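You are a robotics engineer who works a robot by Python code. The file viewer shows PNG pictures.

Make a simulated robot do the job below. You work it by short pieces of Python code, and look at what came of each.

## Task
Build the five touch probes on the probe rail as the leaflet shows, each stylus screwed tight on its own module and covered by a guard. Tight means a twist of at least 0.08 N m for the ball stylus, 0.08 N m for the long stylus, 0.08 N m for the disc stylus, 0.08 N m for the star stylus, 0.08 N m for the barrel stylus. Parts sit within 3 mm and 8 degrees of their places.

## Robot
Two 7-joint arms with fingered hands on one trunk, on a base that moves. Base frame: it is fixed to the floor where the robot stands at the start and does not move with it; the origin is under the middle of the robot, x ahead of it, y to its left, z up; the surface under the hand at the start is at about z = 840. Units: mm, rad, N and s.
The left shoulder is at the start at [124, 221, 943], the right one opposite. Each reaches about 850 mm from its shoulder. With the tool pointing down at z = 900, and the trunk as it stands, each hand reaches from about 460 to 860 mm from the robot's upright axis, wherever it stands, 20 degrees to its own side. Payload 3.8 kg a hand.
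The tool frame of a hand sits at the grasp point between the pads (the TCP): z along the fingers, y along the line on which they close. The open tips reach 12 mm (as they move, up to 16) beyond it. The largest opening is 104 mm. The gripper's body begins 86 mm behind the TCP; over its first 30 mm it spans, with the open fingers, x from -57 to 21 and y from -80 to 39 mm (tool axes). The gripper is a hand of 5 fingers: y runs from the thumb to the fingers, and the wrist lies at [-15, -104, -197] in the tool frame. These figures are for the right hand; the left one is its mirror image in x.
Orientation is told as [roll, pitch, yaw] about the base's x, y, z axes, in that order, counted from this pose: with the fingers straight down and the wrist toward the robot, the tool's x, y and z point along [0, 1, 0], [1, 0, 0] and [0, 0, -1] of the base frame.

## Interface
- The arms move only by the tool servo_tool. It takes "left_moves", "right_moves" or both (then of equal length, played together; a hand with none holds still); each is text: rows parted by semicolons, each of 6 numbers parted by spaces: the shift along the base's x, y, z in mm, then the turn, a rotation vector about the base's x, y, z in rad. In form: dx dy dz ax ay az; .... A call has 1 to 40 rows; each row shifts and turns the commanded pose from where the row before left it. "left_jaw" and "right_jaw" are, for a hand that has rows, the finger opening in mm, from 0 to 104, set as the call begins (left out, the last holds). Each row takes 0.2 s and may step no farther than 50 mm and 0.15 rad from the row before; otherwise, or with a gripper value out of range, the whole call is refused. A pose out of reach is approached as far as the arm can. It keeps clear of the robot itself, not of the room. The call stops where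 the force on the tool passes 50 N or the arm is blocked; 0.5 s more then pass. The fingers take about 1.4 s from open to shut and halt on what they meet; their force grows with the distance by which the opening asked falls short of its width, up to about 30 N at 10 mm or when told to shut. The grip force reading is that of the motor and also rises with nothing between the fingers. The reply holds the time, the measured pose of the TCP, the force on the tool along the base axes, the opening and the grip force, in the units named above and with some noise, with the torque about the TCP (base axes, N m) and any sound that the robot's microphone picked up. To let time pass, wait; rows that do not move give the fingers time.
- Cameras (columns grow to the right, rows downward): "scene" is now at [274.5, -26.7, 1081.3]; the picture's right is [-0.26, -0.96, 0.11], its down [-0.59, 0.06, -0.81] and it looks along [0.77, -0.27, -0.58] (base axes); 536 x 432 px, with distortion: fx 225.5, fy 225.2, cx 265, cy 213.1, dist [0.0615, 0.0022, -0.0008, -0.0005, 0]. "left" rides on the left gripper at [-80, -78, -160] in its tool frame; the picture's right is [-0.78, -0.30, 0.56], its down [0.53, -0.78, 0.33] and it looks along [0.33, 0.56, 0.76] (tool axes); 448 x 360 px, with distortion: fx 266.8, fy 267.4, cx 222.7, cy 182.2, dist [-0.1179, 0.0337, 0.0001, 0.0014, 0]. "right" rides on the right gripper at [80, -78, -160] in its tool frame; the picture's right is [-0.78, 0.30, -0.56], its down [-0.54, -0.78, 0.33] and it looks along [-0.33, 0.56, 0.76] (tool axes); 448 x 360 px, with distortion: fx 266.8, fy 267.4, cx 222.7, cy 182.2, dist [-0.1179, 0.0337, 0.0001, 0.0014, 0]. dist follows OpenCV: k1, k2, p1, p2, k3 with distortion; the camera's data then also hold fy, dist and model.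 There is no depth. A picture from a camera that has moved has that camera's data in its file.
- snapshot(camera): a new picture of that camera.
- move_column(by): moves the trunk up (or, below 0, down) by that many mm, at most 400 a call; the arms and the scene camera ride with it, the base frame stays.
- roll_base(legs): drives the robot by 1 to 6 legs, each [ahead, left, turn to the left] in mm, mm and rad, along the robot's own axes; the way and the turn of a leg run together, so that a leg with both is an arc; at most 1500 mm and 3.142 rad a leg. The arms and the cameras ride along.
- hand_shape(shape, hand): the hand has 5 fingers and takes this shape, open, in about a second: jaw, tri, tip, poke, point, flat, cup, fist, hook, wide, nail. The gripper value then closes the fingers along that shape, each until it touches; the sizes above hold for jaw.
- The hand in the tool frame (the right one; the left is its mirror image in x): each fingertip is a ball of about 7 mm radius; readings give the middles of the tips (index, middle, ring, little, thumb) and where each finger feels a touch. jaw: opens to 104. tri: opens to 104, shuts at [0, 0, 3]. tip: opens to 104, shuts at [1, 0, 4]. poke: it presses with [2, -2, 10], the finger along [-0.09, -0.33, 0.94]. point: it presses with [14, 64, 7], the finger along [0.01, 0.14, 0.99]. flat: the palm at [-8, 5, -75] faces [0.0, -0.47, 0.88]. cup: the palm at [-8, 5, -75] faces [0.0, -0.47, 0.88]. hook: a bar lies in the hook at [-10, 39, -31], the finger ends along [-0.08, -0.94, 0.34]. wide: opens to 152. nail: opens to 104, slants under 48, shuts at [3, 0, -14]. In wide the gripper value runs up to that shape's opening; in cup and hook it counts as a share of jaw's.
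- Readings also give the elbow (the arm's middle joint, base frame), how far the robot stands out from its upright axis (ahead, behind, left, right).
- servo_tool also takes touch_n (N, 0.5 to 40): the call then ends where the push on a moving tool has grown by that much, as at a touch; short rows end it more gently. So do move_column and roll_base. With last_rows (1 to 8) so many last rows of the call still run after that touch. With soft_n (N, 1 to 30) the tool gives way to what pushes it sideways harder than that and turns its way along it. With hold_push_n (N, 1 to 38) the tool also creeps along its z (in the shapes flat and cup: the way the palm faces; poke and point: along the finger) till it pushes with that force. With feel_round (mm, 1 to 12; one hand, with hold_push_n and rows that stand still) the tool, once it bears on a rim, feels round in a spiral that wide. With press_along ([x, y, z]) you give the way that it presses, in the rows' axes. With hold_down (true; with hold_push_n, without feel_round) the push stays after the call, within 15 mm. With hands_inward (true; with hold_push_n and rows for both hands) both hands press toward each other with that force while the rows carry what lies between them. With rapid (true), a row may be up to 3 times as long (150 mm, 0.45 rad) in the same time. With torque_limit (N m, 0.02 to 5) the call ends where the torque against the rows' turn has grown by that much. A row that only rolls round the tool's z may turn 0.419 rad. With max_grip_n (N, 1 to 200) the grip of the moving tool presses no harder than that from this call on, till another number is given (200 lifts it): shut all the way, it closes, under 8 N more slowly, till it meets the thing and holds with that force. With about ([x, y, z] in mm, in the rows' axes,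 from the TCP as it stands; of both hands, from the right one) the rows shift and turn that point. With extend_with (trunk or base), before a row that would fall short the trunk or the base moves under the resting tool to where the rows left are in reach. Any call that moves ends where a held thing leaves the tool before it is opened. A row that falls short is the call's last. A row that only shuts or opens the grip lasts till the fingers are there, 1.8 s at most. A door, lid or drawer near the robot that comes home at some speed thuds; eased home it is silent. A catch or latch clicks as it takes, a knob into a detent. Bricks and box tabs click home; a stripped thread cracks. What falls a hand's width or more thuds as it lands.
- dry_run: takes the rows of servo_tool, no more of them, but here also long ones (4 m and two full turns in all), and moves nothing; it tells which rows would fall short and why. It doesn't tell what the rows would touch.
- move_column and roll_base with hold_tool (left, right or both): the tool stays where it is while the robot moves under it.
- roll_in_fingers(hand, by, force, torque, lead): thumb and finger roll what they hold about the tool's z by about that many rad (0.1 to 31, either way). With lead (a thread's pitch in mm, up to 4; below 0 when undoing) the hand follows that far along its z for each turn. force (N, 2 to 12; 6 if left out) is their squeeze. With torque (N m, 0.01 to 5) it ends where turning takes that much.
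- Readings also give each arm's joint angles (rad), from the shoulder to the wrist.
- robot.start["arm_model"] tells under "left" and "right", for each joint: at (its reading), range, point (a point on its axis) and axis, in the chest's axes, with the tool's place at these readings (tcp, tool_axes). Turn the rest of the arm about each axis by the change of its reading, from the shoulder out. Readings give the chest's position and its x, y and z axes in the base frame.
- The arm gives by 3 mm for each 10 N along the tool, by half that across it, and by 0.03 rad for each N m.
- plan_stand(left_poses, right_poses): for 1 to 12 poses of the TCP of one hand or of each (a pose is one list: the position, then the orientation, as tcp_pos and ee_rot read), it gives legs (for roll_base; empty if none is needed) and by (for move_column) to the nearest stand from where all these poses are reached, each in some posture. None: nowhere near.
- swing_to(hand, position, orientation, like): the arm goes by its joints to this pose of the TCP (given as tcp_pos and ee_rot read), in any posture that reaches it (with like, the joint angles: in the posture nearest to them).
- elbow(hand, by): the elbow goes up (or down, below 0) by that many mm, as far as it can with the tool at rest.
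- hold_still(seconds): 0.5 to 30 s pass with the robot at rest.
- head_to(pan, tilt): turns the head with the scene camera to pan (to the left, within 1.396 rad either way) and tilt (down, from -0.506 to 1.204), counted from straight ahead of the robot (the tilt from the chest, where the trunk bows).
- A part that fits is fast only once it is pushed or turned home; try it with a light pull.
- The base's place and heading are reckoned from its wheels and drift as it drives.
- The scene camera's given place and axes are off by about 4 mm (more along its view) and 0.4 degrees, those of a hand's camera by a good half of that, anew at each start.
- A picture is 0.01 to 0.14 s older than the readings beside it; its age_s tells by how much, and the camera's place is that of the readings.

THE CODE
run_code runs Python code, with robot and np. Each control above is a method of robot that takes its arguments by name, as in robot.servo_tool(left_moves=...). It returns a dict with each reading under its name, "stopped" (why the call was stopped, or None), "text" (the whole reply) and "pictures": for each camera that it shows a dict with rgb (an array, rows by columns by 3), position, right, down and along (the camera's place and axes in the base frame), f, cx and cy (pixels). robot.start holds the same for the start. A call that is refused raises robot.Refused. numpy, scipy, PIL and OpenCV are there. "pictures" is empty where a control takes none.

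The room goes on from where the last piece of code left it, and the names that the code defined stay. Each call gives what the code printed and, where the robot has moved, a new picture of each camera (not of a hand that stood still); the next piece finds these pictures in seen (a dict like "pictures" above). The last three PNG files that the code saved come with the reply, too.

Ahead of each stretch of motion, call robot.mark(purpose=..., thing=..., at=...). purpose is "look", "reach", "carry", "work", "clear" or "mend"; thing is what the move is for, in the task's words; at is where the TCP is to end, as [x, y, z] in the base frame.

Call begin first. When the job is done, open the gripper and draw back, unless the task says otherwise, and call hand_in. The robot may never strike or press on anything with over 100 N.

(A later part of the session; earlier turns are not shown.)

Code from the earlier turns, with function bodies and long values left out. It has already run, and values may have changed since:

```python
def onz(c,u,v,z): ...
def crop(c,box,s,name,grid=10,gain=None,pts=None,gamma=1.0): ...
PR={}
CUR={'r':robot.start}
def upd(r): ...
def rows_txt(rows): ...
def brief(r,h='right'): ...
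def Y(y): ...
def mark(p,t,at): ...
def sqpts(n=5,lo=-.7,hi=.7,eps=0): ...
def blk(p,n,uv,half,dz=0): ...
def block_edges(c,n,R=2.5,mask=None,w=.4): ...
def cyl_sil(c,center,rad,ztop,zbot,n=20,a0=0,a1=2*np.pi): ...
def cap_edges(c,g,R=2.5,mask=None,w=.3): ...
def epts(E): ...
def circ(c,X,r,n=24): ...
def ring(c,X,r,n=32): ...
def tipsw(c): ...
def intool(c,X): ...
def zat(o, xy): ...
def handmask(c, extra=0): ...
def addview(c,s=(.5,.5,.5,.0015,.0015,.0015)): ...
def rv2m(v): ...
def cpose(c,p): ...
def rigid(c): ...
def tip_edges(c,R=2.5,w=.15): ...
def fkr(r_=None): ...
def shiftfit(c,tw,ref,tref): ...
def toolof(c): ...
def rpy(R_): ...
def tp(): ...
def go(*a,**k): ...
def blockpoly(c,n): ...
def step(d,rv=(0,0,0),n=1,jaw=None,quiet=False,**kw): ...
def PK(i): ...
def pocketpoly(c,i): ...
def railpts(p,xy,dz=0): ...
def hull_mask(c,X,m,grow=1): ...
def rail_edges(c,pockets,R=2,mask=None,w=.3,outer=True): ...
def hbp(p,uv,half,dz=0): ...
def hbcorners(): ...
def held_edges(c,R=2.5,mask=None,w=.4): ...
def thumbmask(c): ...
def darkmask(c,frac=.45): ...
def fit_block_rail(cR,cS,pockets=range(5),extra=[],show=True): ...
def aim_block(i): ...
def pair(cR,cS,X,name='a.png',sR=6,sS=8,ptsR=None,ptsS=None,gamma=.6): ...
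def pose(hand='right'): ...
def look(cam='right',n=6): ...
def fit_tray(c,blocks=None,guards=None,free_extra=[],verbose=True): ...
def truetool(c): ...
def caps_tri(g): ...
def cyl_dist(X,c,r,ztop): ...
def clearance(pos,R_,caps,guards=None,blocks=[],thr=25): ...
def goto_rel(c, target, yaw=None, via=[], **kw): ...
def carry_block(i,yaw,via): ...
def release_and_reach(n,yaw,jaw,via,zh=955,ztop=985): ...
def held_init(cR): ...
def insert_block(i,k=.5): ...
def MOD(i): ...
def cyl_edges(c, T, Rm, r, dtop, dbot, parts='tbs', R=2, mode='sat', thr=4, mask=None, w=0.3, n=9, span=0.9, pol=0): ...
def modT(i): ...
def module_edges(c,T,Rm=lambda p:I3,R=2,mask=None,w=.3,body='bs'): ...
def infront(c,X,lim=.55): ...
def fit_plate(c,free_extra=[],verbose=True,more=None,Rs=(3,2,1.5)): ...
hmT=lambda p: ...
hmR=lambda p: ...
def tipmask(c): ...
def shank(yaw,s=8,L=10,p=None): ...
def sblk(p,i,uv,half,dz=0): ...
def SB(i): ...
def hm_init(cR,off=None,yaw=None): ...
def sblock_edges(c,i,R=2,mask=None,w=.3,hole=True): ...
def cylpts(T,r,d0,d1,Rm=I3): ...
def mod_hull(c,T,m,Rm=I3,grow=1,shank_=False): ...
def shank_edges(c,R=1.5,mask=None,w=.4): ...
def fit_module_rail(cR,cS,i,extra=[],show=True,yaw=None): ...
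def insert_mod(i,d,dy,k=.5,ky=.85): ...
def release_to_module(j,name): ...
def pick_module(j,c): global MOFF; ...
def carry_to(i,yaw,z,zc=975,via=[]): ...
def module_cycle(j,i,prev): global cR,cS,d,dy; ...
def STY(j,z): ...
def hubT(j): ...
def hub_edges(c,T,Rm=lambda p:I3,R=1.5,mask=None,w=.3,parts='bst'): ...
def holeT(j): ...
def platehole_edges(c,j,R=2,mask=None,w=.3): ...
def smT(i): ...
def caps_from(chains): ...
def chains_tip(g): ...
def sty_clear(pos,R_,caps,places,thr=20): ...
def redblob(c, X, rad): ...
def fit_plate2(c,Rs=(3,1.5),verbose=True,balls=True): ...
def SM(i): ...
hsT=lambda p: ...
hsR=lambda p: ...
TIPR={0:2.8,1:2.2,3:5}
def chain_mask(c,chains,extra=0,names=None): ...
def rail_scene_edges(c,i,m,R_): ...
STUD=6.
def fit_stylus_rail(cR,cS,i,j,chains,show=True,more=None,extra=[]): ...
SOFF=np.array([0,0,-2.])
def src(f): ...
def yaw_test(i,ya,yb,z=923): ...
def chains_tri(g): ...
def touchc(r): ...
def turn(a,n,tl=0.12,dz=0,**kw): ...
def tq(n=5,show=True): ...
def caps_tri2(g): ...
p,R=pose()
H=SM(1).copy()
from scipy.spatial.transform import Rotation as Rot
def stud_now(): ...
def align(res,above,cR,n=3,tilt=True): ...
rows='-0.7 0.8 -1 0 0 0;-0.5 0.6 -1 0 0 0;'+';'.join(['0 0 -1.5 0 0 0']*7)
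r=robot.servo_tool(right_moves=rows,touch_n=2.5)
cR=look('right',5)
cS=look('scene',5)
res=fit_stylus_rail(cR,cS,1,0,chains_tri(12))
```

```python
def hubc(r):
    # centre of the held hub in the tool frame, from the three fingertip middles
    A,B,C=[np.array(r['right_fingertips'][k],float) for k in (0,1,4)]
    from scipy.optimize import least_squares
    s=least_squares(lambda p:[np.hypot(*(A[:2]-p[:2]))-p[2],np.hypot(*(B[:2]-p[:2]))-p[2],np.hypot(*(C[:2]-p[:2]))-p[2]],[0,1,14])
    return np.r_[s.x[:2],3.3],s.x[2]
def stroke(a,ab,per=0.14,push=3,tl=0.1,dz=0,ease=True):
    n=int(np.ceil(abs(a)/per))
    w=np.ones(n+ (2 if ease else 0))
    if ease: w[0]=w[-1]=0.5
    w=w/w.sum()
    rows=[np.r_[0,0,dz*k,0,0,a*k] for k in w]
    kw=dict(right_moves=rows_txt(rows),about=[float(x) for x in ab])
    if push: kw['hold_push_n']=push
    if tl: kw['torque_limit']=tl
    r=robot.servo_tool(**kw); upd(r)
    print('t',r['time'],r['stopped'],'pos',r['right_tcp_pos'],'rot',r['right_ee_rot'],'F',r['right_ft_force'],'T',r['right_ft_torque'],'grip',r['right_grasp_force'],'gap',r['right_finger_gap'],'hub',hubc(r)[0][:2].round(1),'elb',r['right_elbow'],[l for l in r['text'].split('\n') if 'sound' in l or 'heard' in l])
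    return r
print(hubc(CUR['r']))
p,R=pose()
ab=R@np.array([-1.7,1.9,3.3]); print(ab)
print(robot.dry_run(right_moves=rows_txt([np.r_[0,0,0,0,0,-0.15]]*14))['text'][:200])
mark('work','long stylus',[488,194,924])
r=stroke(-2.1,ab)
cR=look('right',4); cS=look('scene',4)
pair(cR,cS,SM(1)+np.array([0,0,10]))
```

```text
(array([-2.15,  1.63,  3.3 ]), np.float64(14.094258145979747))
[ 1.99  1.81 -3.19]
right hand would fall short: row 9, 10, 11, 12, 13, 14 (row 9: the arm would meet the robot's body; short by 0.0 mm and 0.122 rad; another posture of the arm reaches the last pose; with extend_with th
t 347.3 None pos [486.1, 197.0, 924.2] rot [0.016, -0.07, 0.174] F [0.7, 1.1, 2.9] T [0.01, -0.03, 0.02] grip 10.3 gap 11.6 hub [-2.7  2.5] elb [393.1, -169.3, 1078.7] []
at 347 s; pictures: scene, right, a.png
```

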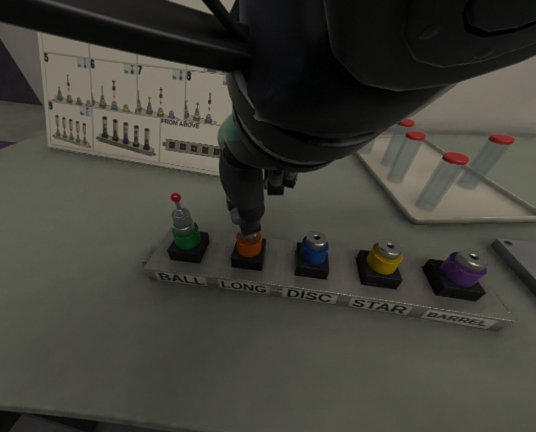

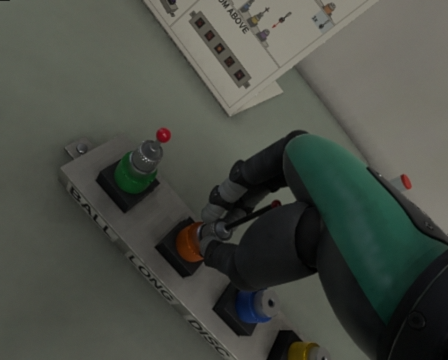

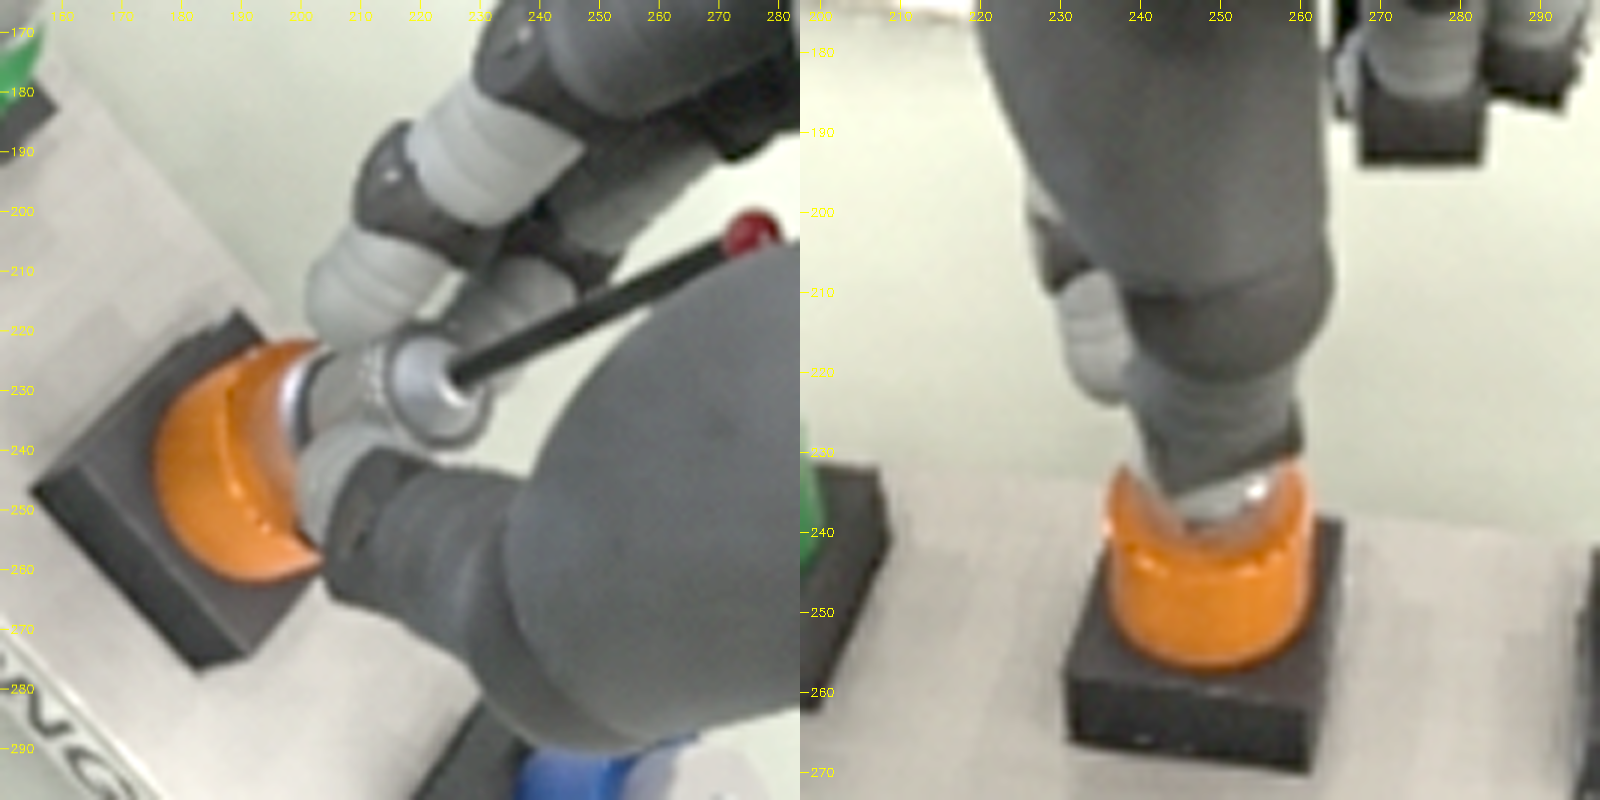

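```python
print(CUR['r']['text'][-420:])
r=robot.servo_tool(right_moves='0 0 0 0 0 0',right_jaw=27); upd(r); brief(r)
cR=look('right',3); cS=look('scene',3)
pair(cR,cS,SM(1)+np.array([0,0,20]))
p,R=pose()
for yb in (1.6,1.8,2.0):
    print(yb,robot.dry_run(right_moves=rows_txt([np.r_[0,0,0,0,0,(yb-0.174)/10]]*10))['text'][:100])
```

```text
0: the arm would meet the robot's body; short by 0.0 mm and 0.035 rad)
right joints allow a turn about the tool's z of: [0.0, -4.014]
trunk travel left (down, up): [-60.0, 397.0]
robot x, y, heading: [47.2, 189.1, 0.002]
stands out: [636.0, 356.0, 569.0, 418.0]
chest position: [133.8, 192.3, 965.4]
chest axes: [[0.9179, 0.0024, -0.3968], [-0.0026, 1.0, -0.0001], [0.3968, 0.0011, 0.9179]]
head pan, tilt: [-0.052, 0.3]
t 348.8 stopped None | pos [484.6, 197.8, 925.3] rot [0.017, -0.068, 0.179] F [0.5, 0.1, 0.4] T [0.01, 0.04, -0.01] gap 29.4 grip 0.0
    right_mean force: [0.38, 0.06, 0.88]
    right joints allow a turn about the tool's z of: [0.0, -4.014]
1.6 every row is in reach
right fingertips at the last pose, as now bent (base frame): [[476.0, 218.0, 9
1.8 every row is in reach
right fingertips at the last pose, as now bent (base frame): [[472.0, 215.0, 9
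2.0 every row is in reach
right fingertips at the last pose, as now bent (base frame): [[469.0, 212.0, 9
at 349 s; pictures: scene, right, a.png
```

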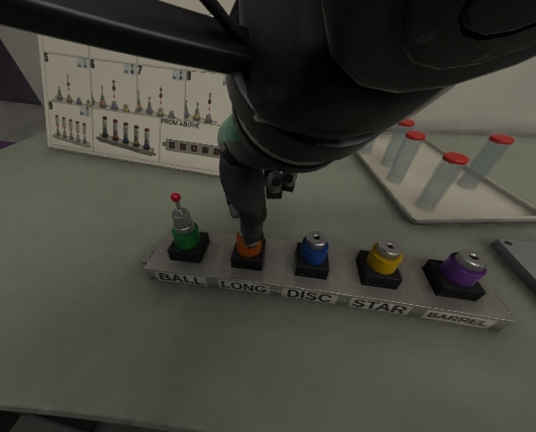

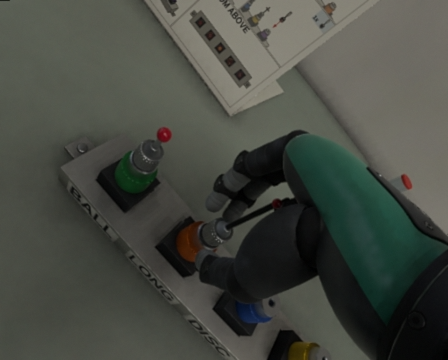

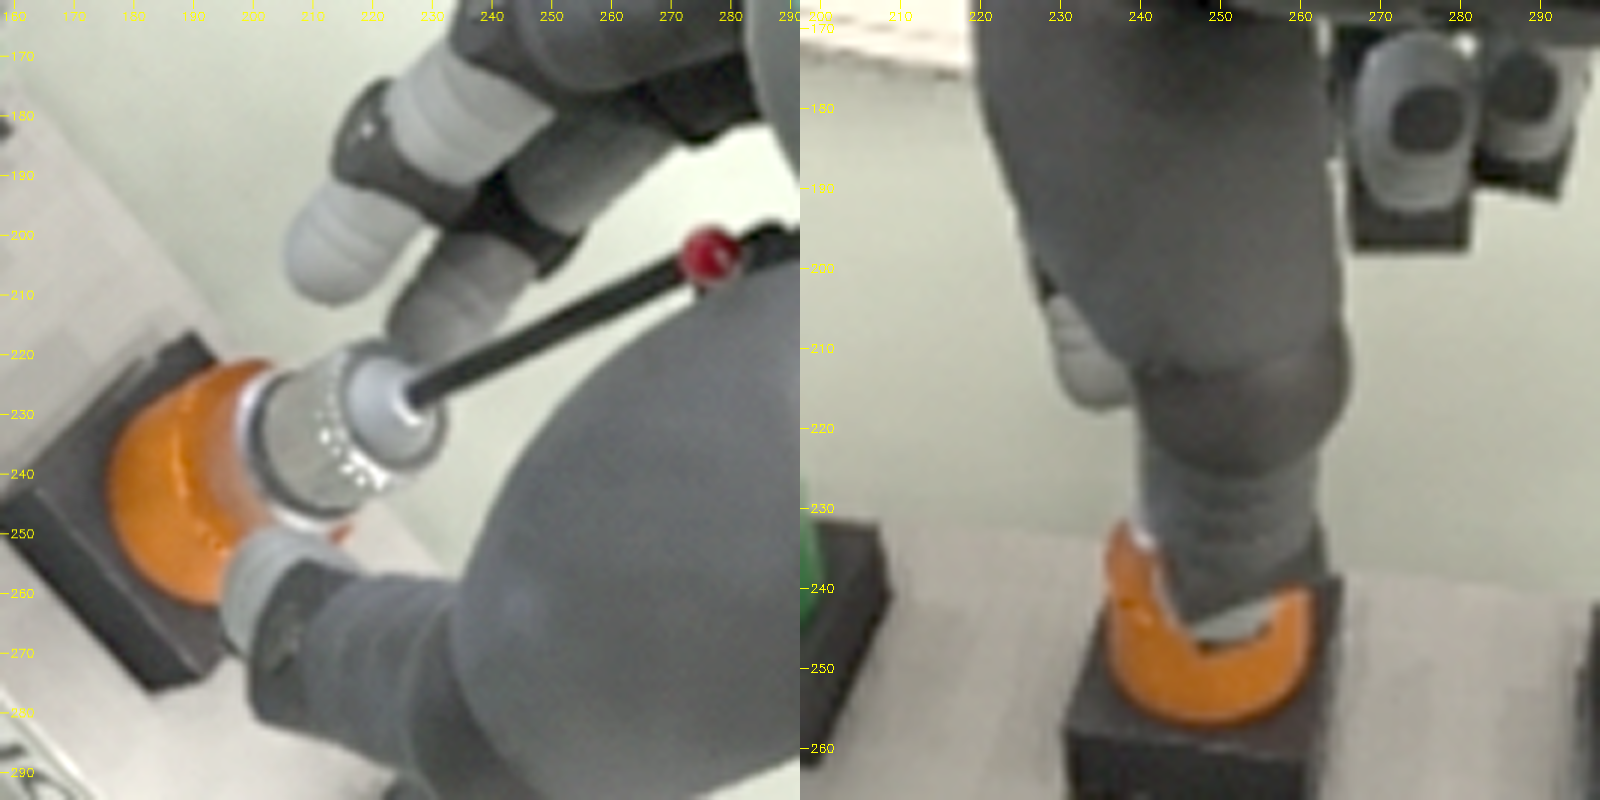

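```python
HT=np.array([-1.5,1.5,0.0])
def back(hub,z,yaw,jaw=27,per=0.145,first=True):
    p,R=pose(); r0=CUR['r']
    p=(p+np.array(r0['right_tcp_pos']))/2 if False else p
    Rn=Y(yaw); pn=np.r_[hub[:2],0]-Rn@HT; pn[2]=z
    rv=Rot.from_matrix(Rn@R.T).as_rotvec(); d=pn-p
    n=int(np.ceil(np.linalg.norm(rv)/per))
    w=np.ones(n+1); w[0]=w[-1]=0.5; w/=w.sum()
    rows=([np.zeros(6)] if first else [])+[np.r_[d*k,rv*k] for k in w]
    t=robot.dry_run(right_moves=rows_txt(rows))['text']
    if not t.startswith('every row'): print('NOT MOVED',t[:300]); return None
    r=robot.servo_tool(right_moves=rows_txt(rows),right_jaw=jaw); upd(r)
    print('  back t',r['time'],r['stopped'],'pos',r['right_tcp_pos'],'err',(pose()[0]-pn).round(1),'rot',r['right_ee_rot'],'F',r['right_ft_force'],'gap',r['right_finger_gap'],'elb',r['right_elbow'],'q6',r['right_joint angles'][5])
    return r
def fwd(yend,grip=16,push=2,tl=0.12,per=0.14,hubt=None):
    p,R=pose(); a=yend-rpy(R)[2]
    n=int(np.ceil(abs(a)/per)); w=np.ones(n+1); w[0]=w[-1]=0.5; w/=w.sum()
    rows=[np.zeros(6)]+[np.r_[0,0,0,0,0,a*k] for k in w]
    t=robot.dry_run(right_moves=rows_txt(rows))['text']
    if not t.startswith('every row'): print('NOT MOVED',t[:300]); return None
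    ab=R@(HT if hubt is None else hubt)
    y0=rpy(R)[2]
    r=robot.servo_tool(right_moves=rows_txt(rows),right_jaw=0,max_grip_n=grip,about=ab.tolist(),hold_push_n=push,torque_limit=tl); upd(r)
    h,rad=hubc(r); p,R=pose()
    r['turned']=y0-rpy(R)[2]; r['hubpos']=p+R@h
    print('fwd t',r['time'],r['stopped'],'pos',r['right_tcp_pos'],'turned %.2f'%r['turned'],'F',r['right_ft_force'],'T',r['right_ft_torque'],'grip',r['right_grasp_force'],'gap',r['right_finger_gap'],'hub',h[:2].round(1),r['hubpos'].round(1),'touch',sum(t is not None for t in r.get('right_touch') or []),'elb',r['right_elbow'],[l for l in r['text'].split('\n') if 'sound' in l or 'heard' in l])
    return r
HB=np.array([488.6,195.0]); TURN=1.23
r=back(HB,924.5,1.75,first=False)
cR=look('right',4); cS=look('scene',4)
res=fit_stylus_rail(cR,cS,1,0,chains_tri(29))
print(res,PR['hs'],'gap',PR['hs'][2]-14.7-SM(1)[2],truetool(cR)[0],pose()[0])
```

```text
back t 351.7 None pos [487.9, 193.1, 923.5] err [ 0.3 -0.5 -0.1] rot [-0.001, 0.0, 1.754] F [0.5, -1.1, 0.6] gap 29.4 elb [413.2, -188.5, 987.1] q6 -1.386
v87 [1.8857, 1.5423, -2.2805, -0.0001, -0.0002, -0.0006] +- [0.474, 0.454, 0.66, 0.002, 0.002, 0.002]
hs [488.6216, 194.2778, 928.9262, -0.0006, -0.0137] +- [0.406, 0.329, 0.513, 0.006, 0.006]
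sm1 [-0.1717, 0.1367, 1.2124] +- [0.272, 0.253, 0.353]
rms/max r 0.06/0.1 | s 0.20/0.3
edges r0.63 r0.67 r0.98 r0.77 s0.61 s0.23 s0.55 s0.33 s0.70 s0.66 s0.28 s0.29 s0.30 s0.77 s0.34 s0.71 s0.61 s0.52 s0.29 s0.54 s0.38 s0.16 s0.35 s0.48 r1.10 r1.08 r1.19 s1.31 s1.04 s0.93
to go [0.93 0.4  1.86] tilt [-0.001, -0.014] hub top in tool [ 0.98  0.22 -6.8 ]
[0.93 0.4  1.86] [488.62 194.28 928.93  -0.    -0.01] gap 4.13385339794354 [489.63 194.25 922.13] [487.67 192.75 924.4 ]
at 352 s; pictures: scene, right, a.png
```

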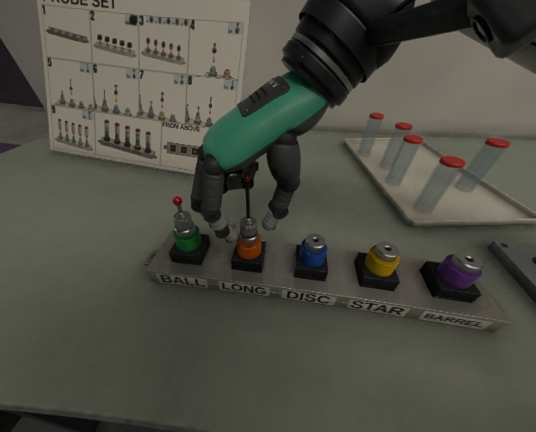

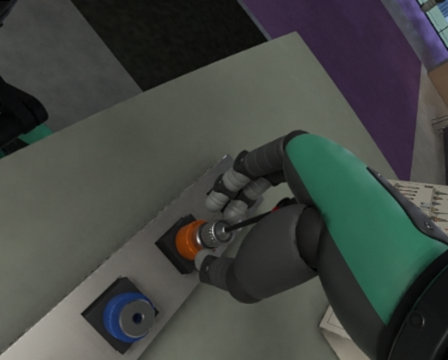

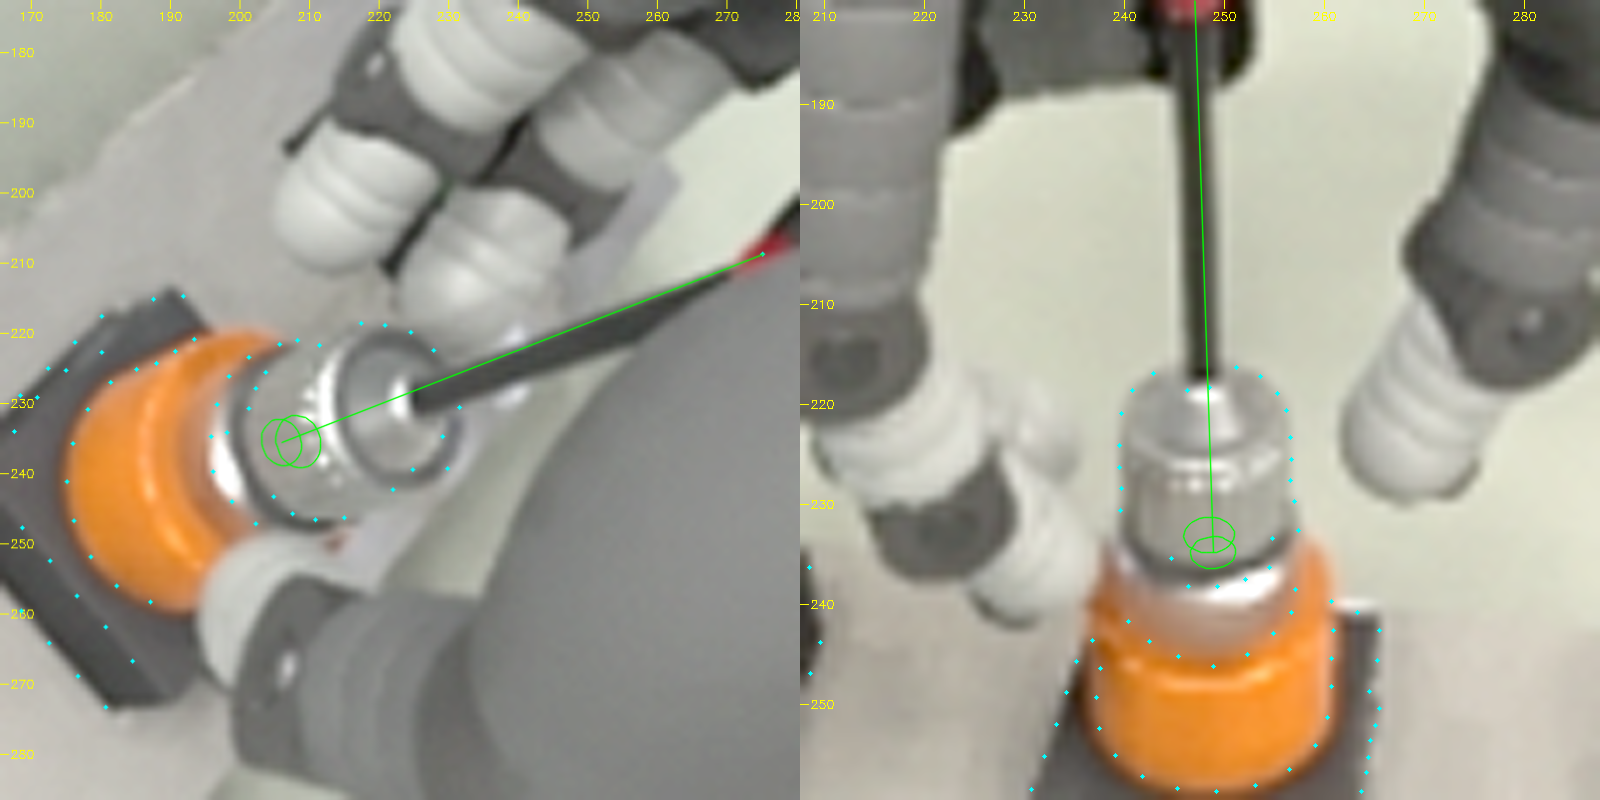

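```python
for per in (0.14,):
    n=24
    print(robot.dry_run(right_moves=rows_txt([np.r_[0,0,0,0,0,-per]]*n))['text'][:330])
print(CUR['r']['text'][-420:])
am=robot.start['arm_model']['right']; print(am)
```

```text
every row is in reach
right fingertips at the last pose, as now bent (base frame): [[497.0, 172.0, 919.0], [479.0, 173.0, 919.0], [464.0, 201.0, 979.0], [453.0, 202.0, 985.0], [489.0, 214.0, 921.0]]
-1.169, 1.902, 2.07, -1.386, -0.424]
right_elbow: [413.2, -188.5, 987.1]
right joints allow a turn about the tool's z of: [3.665, -2.269]
trunk travel left (down, up): [-60.0, 397.0]
robot x, y, heading: [47.1, 189.1, 0.002]
stands out: [636.0, 356.0, 569.0, 452.0]
chest position: [132.0, 192.7, 968.1]
chest axes: [[0.9202, 0.0025, -0.3915], [-0.0027, 1.0, 0.0], [0.3915, 0.0011, 0.9202]]
head pan, tilt: [-0.052, 0.3]
{'at': [2.76635, 1.29119, -1.25437, 1.64009, 1.64393, -2.0101, 0.37071], 'range': [[-1.15192, 2.96706], [-0.40143, 2.56563], [-2.56563, 2.56563], [0.03491, 2.51327], [-2.86234, 2.86234], [-2.00713, 2.00713], [-3.00197, 3.00197]], 'point': [[39.6, -152.0, 0.1], [39.5, -221.0, 0.1], [48.4, -305.2, 22.6], [70.4, -494.0, 103.7], [77.4, -487.3, 212.3], [85.9, -414.1, 422.8], [133.9, -414.1, 396.1]], 'axis': [[0.0, -1.0, 0.0001], [0.9305, 0.0, -0.3662], [0.101, -0.9612, 0.2568], [-0.9939, -0.0858, 0.0697], [0.0379, 0.3282, 0.9439], [0.1762, -0.9319, 0.317], [0.8742, 0.0001, -0.4856]], 'slides': [False, False, False, False, False, False, False], 'tcp': [261.4, -399.1, 284.9], 'tool_axes': [[-0.0003, 1.0, -0.0003], [0.9139, 0.0004, 0.4059], [0.4059, -0.0002, -0.9139]]}
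at 352 s; pictures: scene
```

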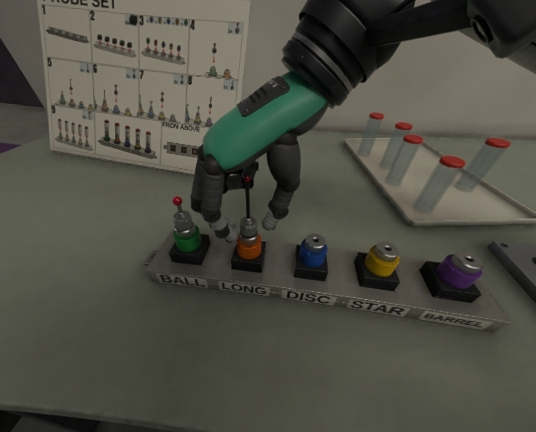

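```python
print([onz(cS,u,v,840).round() for u,v in ((47,151),(232,180))])
def mounted(i): return SM(i)+np.array([0,0,2.0])
def sweep(i,j,others,ya,yb,g=29,z=923):
    out={}
    for yw in np.linspace(ya,yb,15):
        P=np.r_[SM(i)[:2],z]-Y(yw)@HT
        pl={jj:mounted(ii) for ii,jj in others}; pl[j]=mounted(i)
        for k,v in sty_clear(P,Y(yw),caps_tri2(g),pl,thr=60).items():
            if k not in out or v[0]<out[k][0]: out[k]=(v[0],v[1],round(yw,2))
    return out
print(sweep(1,0,[(0,3)],1.75,-1.2))
r=fwd(-1.2,grip=14)
if r is not None: TURN+=r['turned']
print(TURN)
cR=look('right',3); cS=look('scene',3)
pair(cR,cS,SM(1)+np.array([0,0,10]))
```

```text
[array([827., 641., 840.]), array([710., 232., 840.])]
{'ball': (21.9, 'middle', np.float64(1.54)), 'long': (11.8, 'middle', np.float64(1.75))}
fwd t 359.0 None pos [490.8, 197.2, 921.2] turned 2.95 F [1.9, 0.1, 1.3] T [-0.03, 0.0, 0.04] grip 14.1 gap 11.8 hub [-3.6  0.4] [488.2 195.2 918.9] touch 3 elb [395.7, -39.0, 1140.6] []
4.183716012642952
at 359 s; pictures: scene, right, a.png
```

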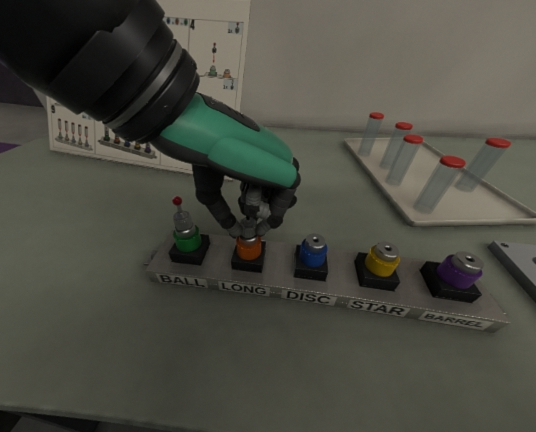

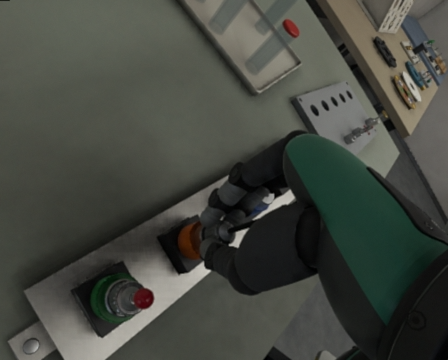

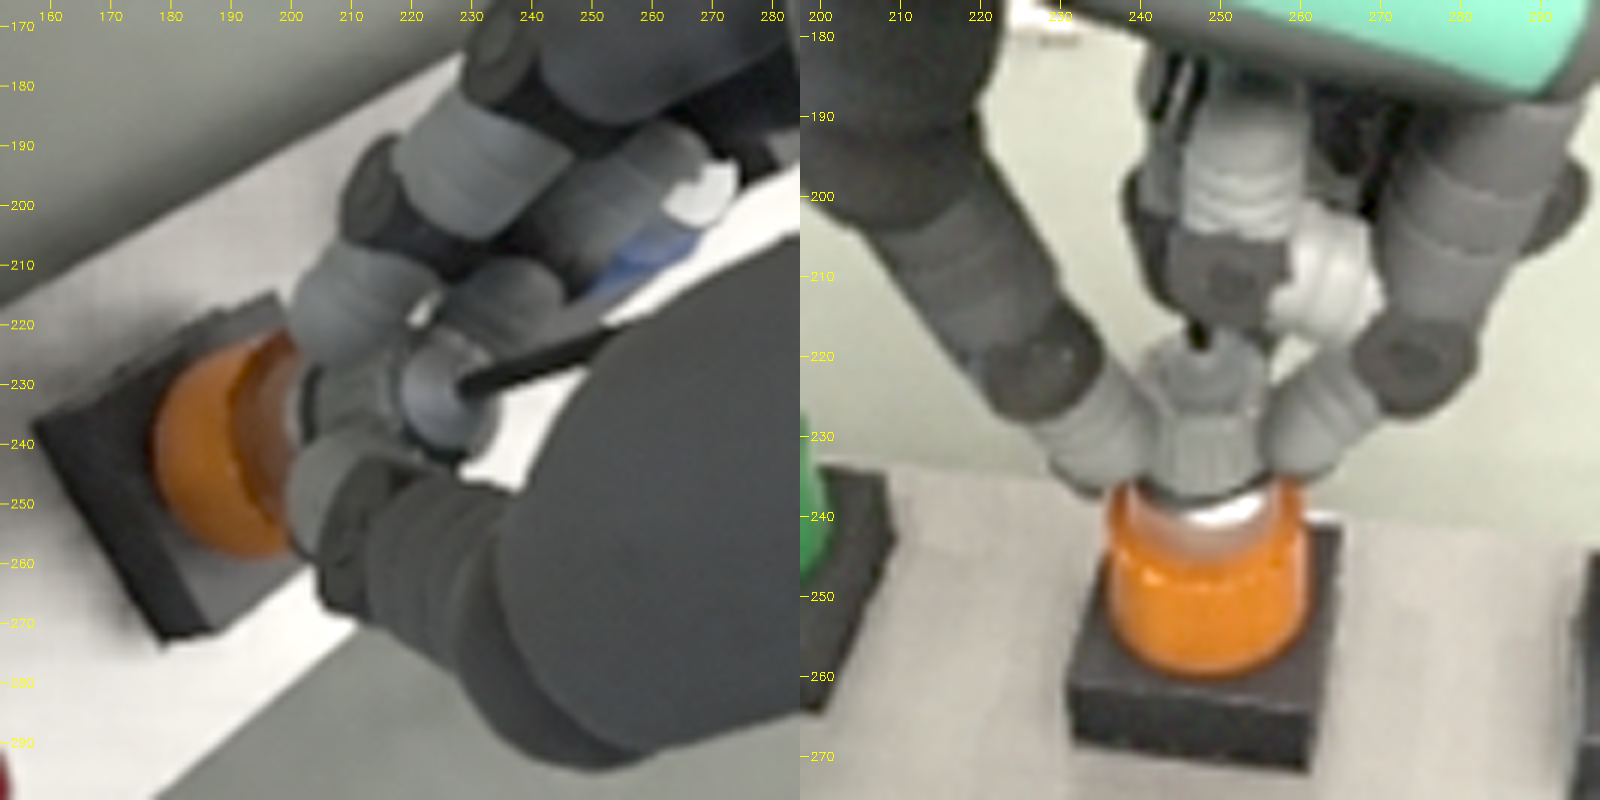

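```python
crop(cR,(290,70,400,170),8,'b.png',gamma=0.7)
def cycle(hub,z,ya,yb,grip=16,tl=0.12):
    global TURN
    r=back(hub,z,ya)
    if r is None or r['stopped']: return 'back failed'
    r=fwd(yb,grip=grip,tl=tl)
    if r is None: return 'fwd failed'
    TURN+=r['turned']; print('TURN %.1f'%TURN)
    if r['stopped']: return r['stopped']
    if r['right_finger_gap']<7 or np.hypot(*(r['hubpos'][:2]-hub))>3.5: return 'grip odd'
    if r['right_ft_torque'][2]>0.09: return 'torque high'
    return None
for k in range(2):
    s=cycle(HB,924.5-0.12*TURN,1.5,-1.2)
    if s: print(s); break
cR=look('right',3); cS=look('scene',3)
pair(cR,cS,SM(1)+np.array([0,0,10]))
```

```text
back t 364.4 None pos [486.7, 194.0, 922.6] err [-0.1 -0.1 -0.8] rot [-0.003, 0.004, 1.506] F [1.4, -0.2, -0.1] gap 29.9 elb [397.9, -206.7, 1009.9] q6 -1.253
fwd t 370.8 None pos [489.5, 196.0, 922.1] turned 2.71 F [0.9, 1.2, 1.6] T [0.02, -0.02, 0.01] grip 15.8 gap 8.2 hub [-3.8  1. ] [487.4 193.8 919.3] touch 3 elb [393.1, -39.9, 1137.1] []
TURN 6.9
  back t 376.3 None pos [485.4, 195.4, 922.7] err [-1.6  1.2 -0.7] rot [-0.002, -0.001, 1.502] F [0.0, 0.6, 0.6] gap 27.7 elb [395.4, -204.8, 1009.4] q6 -1.243
fwd t 383.4 None pos [488.3, 197.1, 920.8] turned 2.70 F [1.3, 0.4, 2.5] T [0.03, -0.05, 0.07] grip 16.0 gap 8.5 hub [-6.   2.6] [484.  192.5 918.5] touch 3 elb [392.4, -38.0, 1141.4] []
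TURN 9.6
grip odd
at 384 s; pictures: scene, right, b.png, a.png
```

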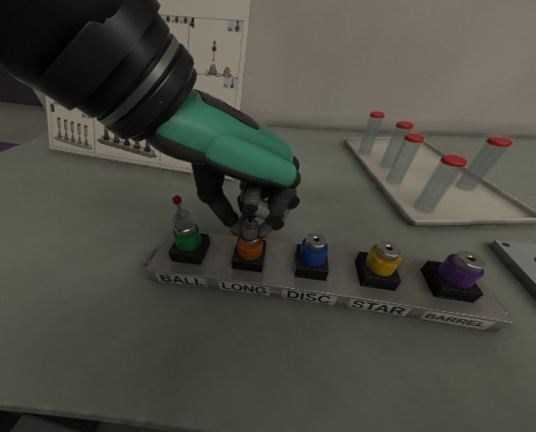

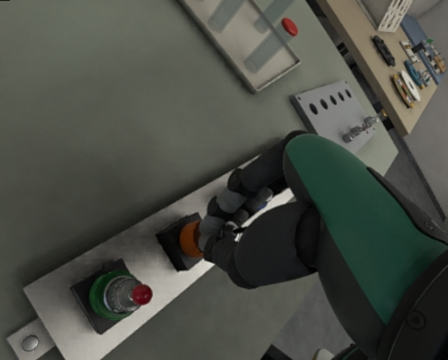

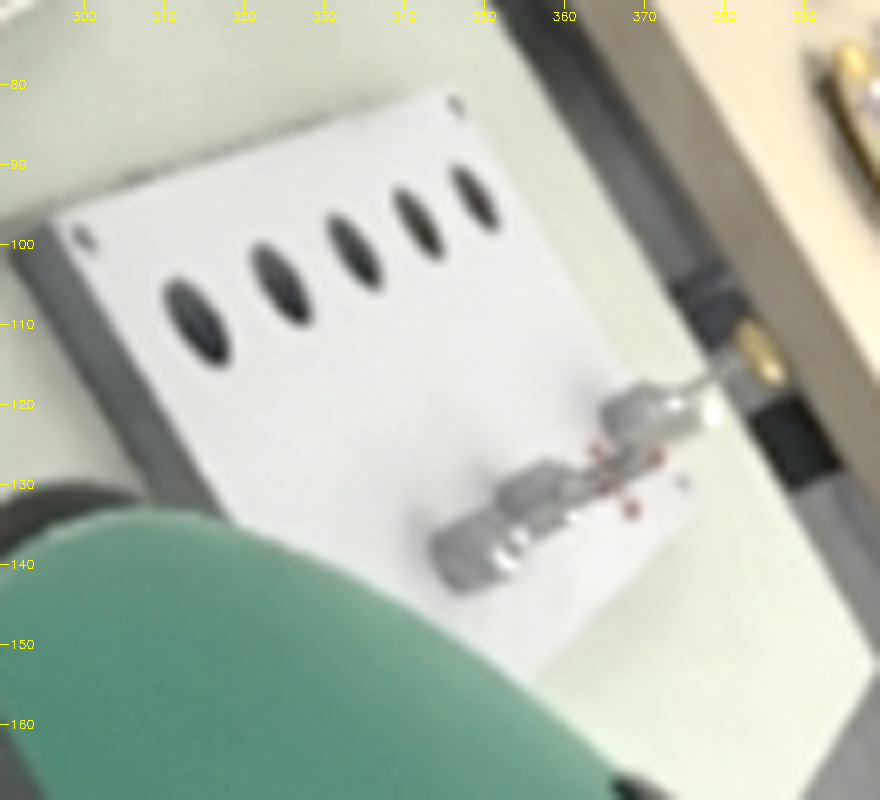

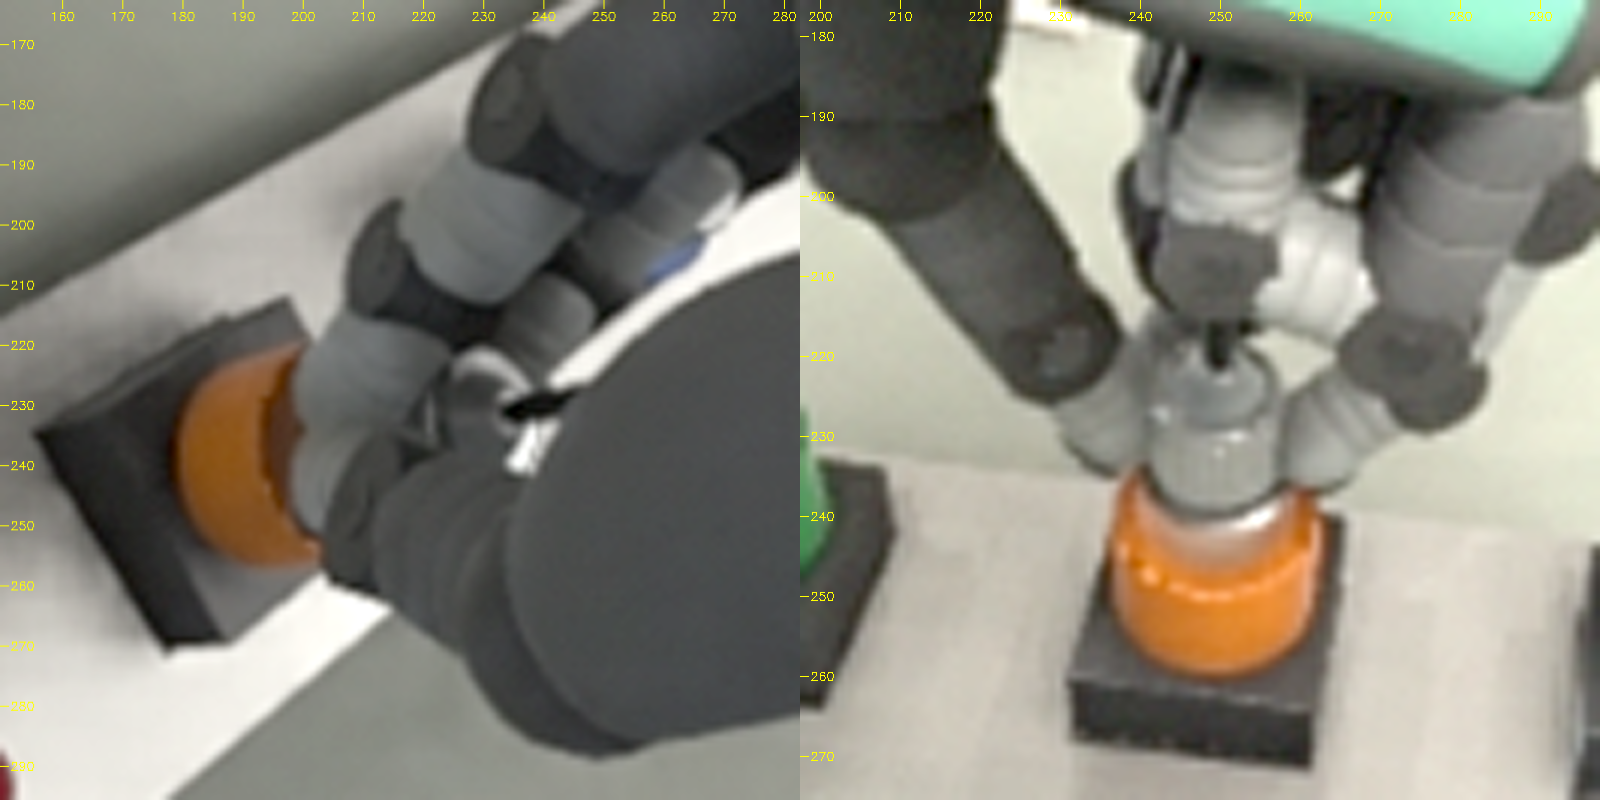

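```python
tq(6)
print(hubc(CUR['r']))
```

```text
Tz [ 0.03  0.02 -0.01 -0.01  0.   -0.03] mean T [-0.01 -0.03  0.  ] F [1.8  0.33 1.98] grip 14.4 tips [[6.9, 0.3, 1.4], [-10.5, 14.3, 3.2], [-0.2, -10.1, 1.8]] [[3.5, 1.3, 8.1], [-5.6, 11.5, 7.0], None, None, [-2.4, -7.6, 2.7]]
(array([-6.76,  1.15,  3.3 ]), np.float64(13.366743254817898))
at 387 s; pictures: scene
```

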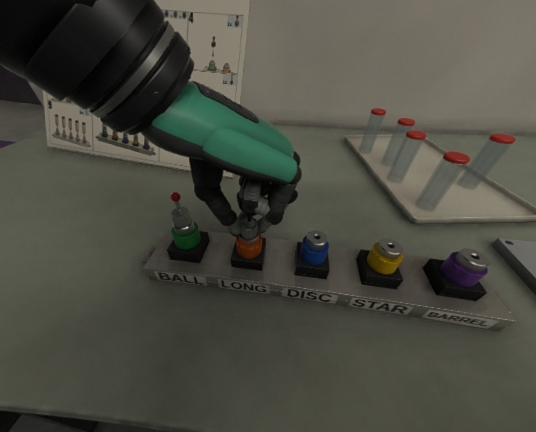

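```python
HT=np.array([0.3,1.0,0.0]); HB=np.array([488.6,194.5])
r=back(HB,923.5,1.5)
cR=look('right',4); cS=look('scene',4)
res=fit_stylus_rail(cR,cS,1,0,chains_tri(29))
print(res,PR['hs'],'gap',PR['hs'][2]-14.7-SM(1)[2],truetool(cR)[0],pose()[0])
```

```text
back t 392.2 None pos [489.7, 193.6, 922.9] err [ 0.3 -0.1 -0.5] rot [-0.003, -0.004, 1.505] F [-0.2, 1.0, -0.3] gap 25.2 elb [392.6, -207.0, 1011.3] q6 -1.241
v89 [1.5859, 1.4465, -1.8164, 0.0001, -0.0, -0.0006] +- [0.484, 0.44, 0.614, 0.002, 0.002, 0.002]
hs [488.7806, 193.8319, 928.276, -0.0048, -0.0228] +- [0.462, 0.307, 0.573, 0.005, 0.007]
sm1 [0.0708, -0.2264, 1.2624] +- [0.27, 0.248, 0.356]
rms/max r 0.07/0.1 | s 0.17/0.2
edges r0.47 r0.71 r0.88 r0.56 s0.65 s0.18 s0.38 s0.64 s0.79 s0.60 s0.33 s0.21 s0.27 s0.29 s0.76 s0.58 s0.64 s0.79 s0.24 s0.52 s0.37 s0.17 s0.39 s0.51 r1.06 r0.98 r1.05 s1.19 s0.60 s0.97
to go [0.83 0.57 2.56] tilt [-0.005, -0.023] hub top in tool [ 1.88 -1.03 -7.12]
[0.83 0.57 2.56] [488.78 193.83 928.28  -0.    -0.02] gap 3.433722667016241 [490.75 194.75 921.17] [489.12 193.34 922.98]
at 392 s; pictures: scene, right, a.png
```

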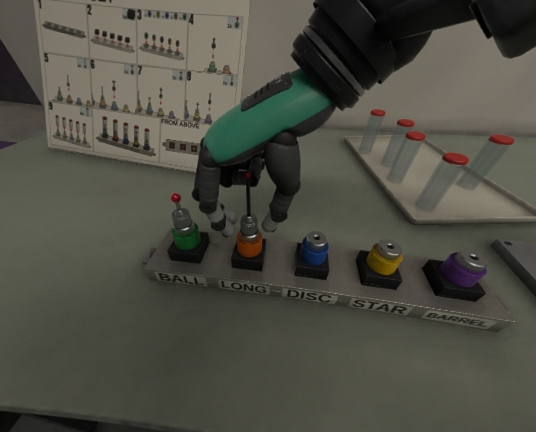

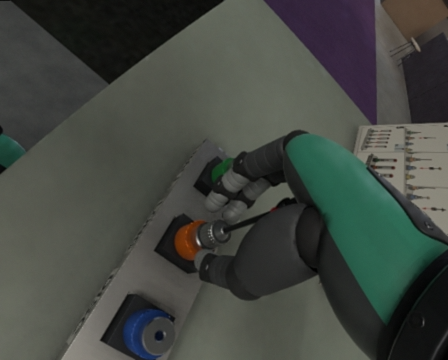

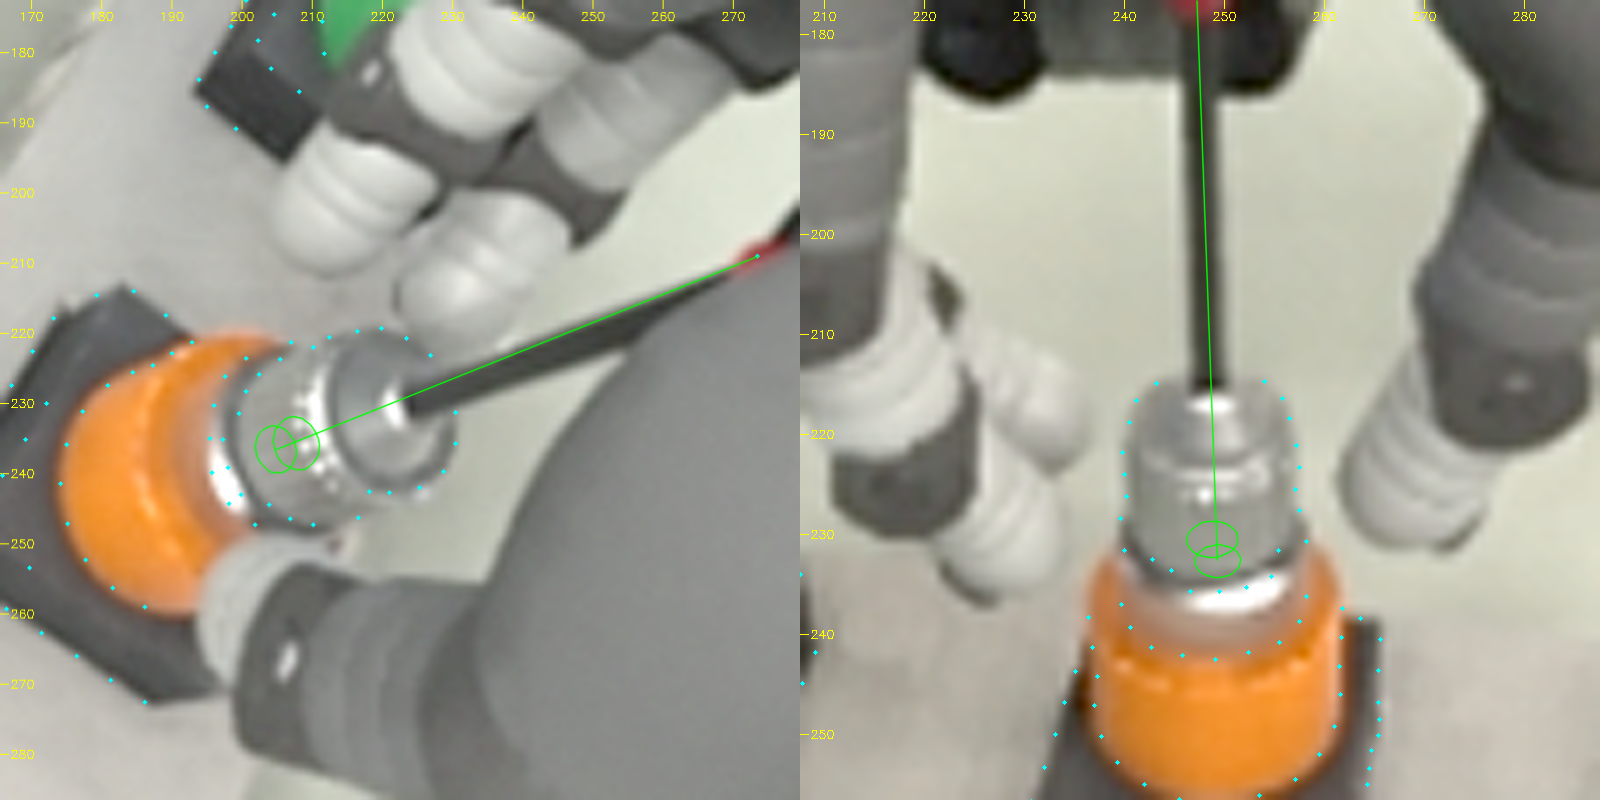

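```python
def fwd(yend,grip=10,push=2,tl=0.07,per=0.14,hubt=None,shift=(0,0,0)):
    p,R=pose(); a=yend-rpy(R)[2]
    n=int(np.ceil(abs(a)/per)); w=np.ones(n+1); w[0]=w[-1]=0.5; w/=w.sum()
    if np.linalg.norm(shift)>0:
        r=robot.servo_tool(right_moves=rows_txt([np.r_[shift,0,0,0]]),right_jaw=20); upd(r)
    rows=[np.zeros(6)]+[np.r_[0,0,0,0,0,a*k] for k in w]
    t=robot.dry_run(right_moves=rows_txt(rows))['text']
    if not t.startswith('every row'): print('NOT MOVED',t[:300]); return None
    ab=R@(np.array([-0.8,1.0,0]) if hubt is None else hubt)
    y0=rpy(R)[2]
    r=robot.servo_tool(right_moves=rows_txt(rows),right_jaw=0,max_grip_n=grip,about=ab.tolist(),hold_push_n=push,torque_limit=tl); upd(r)
    h,rad=hubc(r); p,R=pose()
    r['turned']=y0-rpy(R)[2]; r['hubpos']=p+R@h
    print('fwd t',r['time'],r['stopped'],'pos',r['right_tcp_pos'],'turned %.2f'%r['turned'],'F',r['right_ft_force'],'T',r['right_ft_torque'],'grip',r['right_grasp_force'],'gap',r['right_finger_gap'],'hub',h[:2].round(1),r['hubpos'].round(1),'touch',[t for t in r.get('right_touch') or [] if t],'elb',r['right_elbow'],[l for l in r['text'].split('\n') if 'sound' in l or 'heard' in l])
    return r
r=fwd(-1.2,grip=11,tl=0.07,shift=(-0.3,0,1.5)); TURN+=r['turned']; print(TURN)
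tq(3)
cR=look('right',3); cS=look('scene',3)
pair(cR,cS,SM(1)+np.array([0,0,10]))
```

```text
fwd t 398.4 None pos [489.2, 197.3, 924.1] turned 2.71 F [0.6, -0.3, 1.2] T [0.0, -0.01, 0.02] grip 11.1 gap 15.2 hub [-1.5  3.4] [489.7 192.7 921.1] touch [[4.8, 9.7, 3.3], [-6.6, 10.5, 2.7], [-0.2, -5.3, 2.1]] elb [391.0, -37.4, 1143.3] []
12.308294834896227
Tz [ 0.03 -0.01  0.04] mean T [ 0.01 -0.01  0.02] F [0.5  1.02 2.51] grip 11.3 tips [[8.2, 13.6, 2.8], [-8.8, 15.4, 4.2], [0.4, -10.6, 2.0]] [[4.6, 9.1, 3.5], [-6.4, 10.7, 3.0], None, None, [0.1, -6.0, 2.7]]
at 400 s; pictures: scene, right, a.png
```

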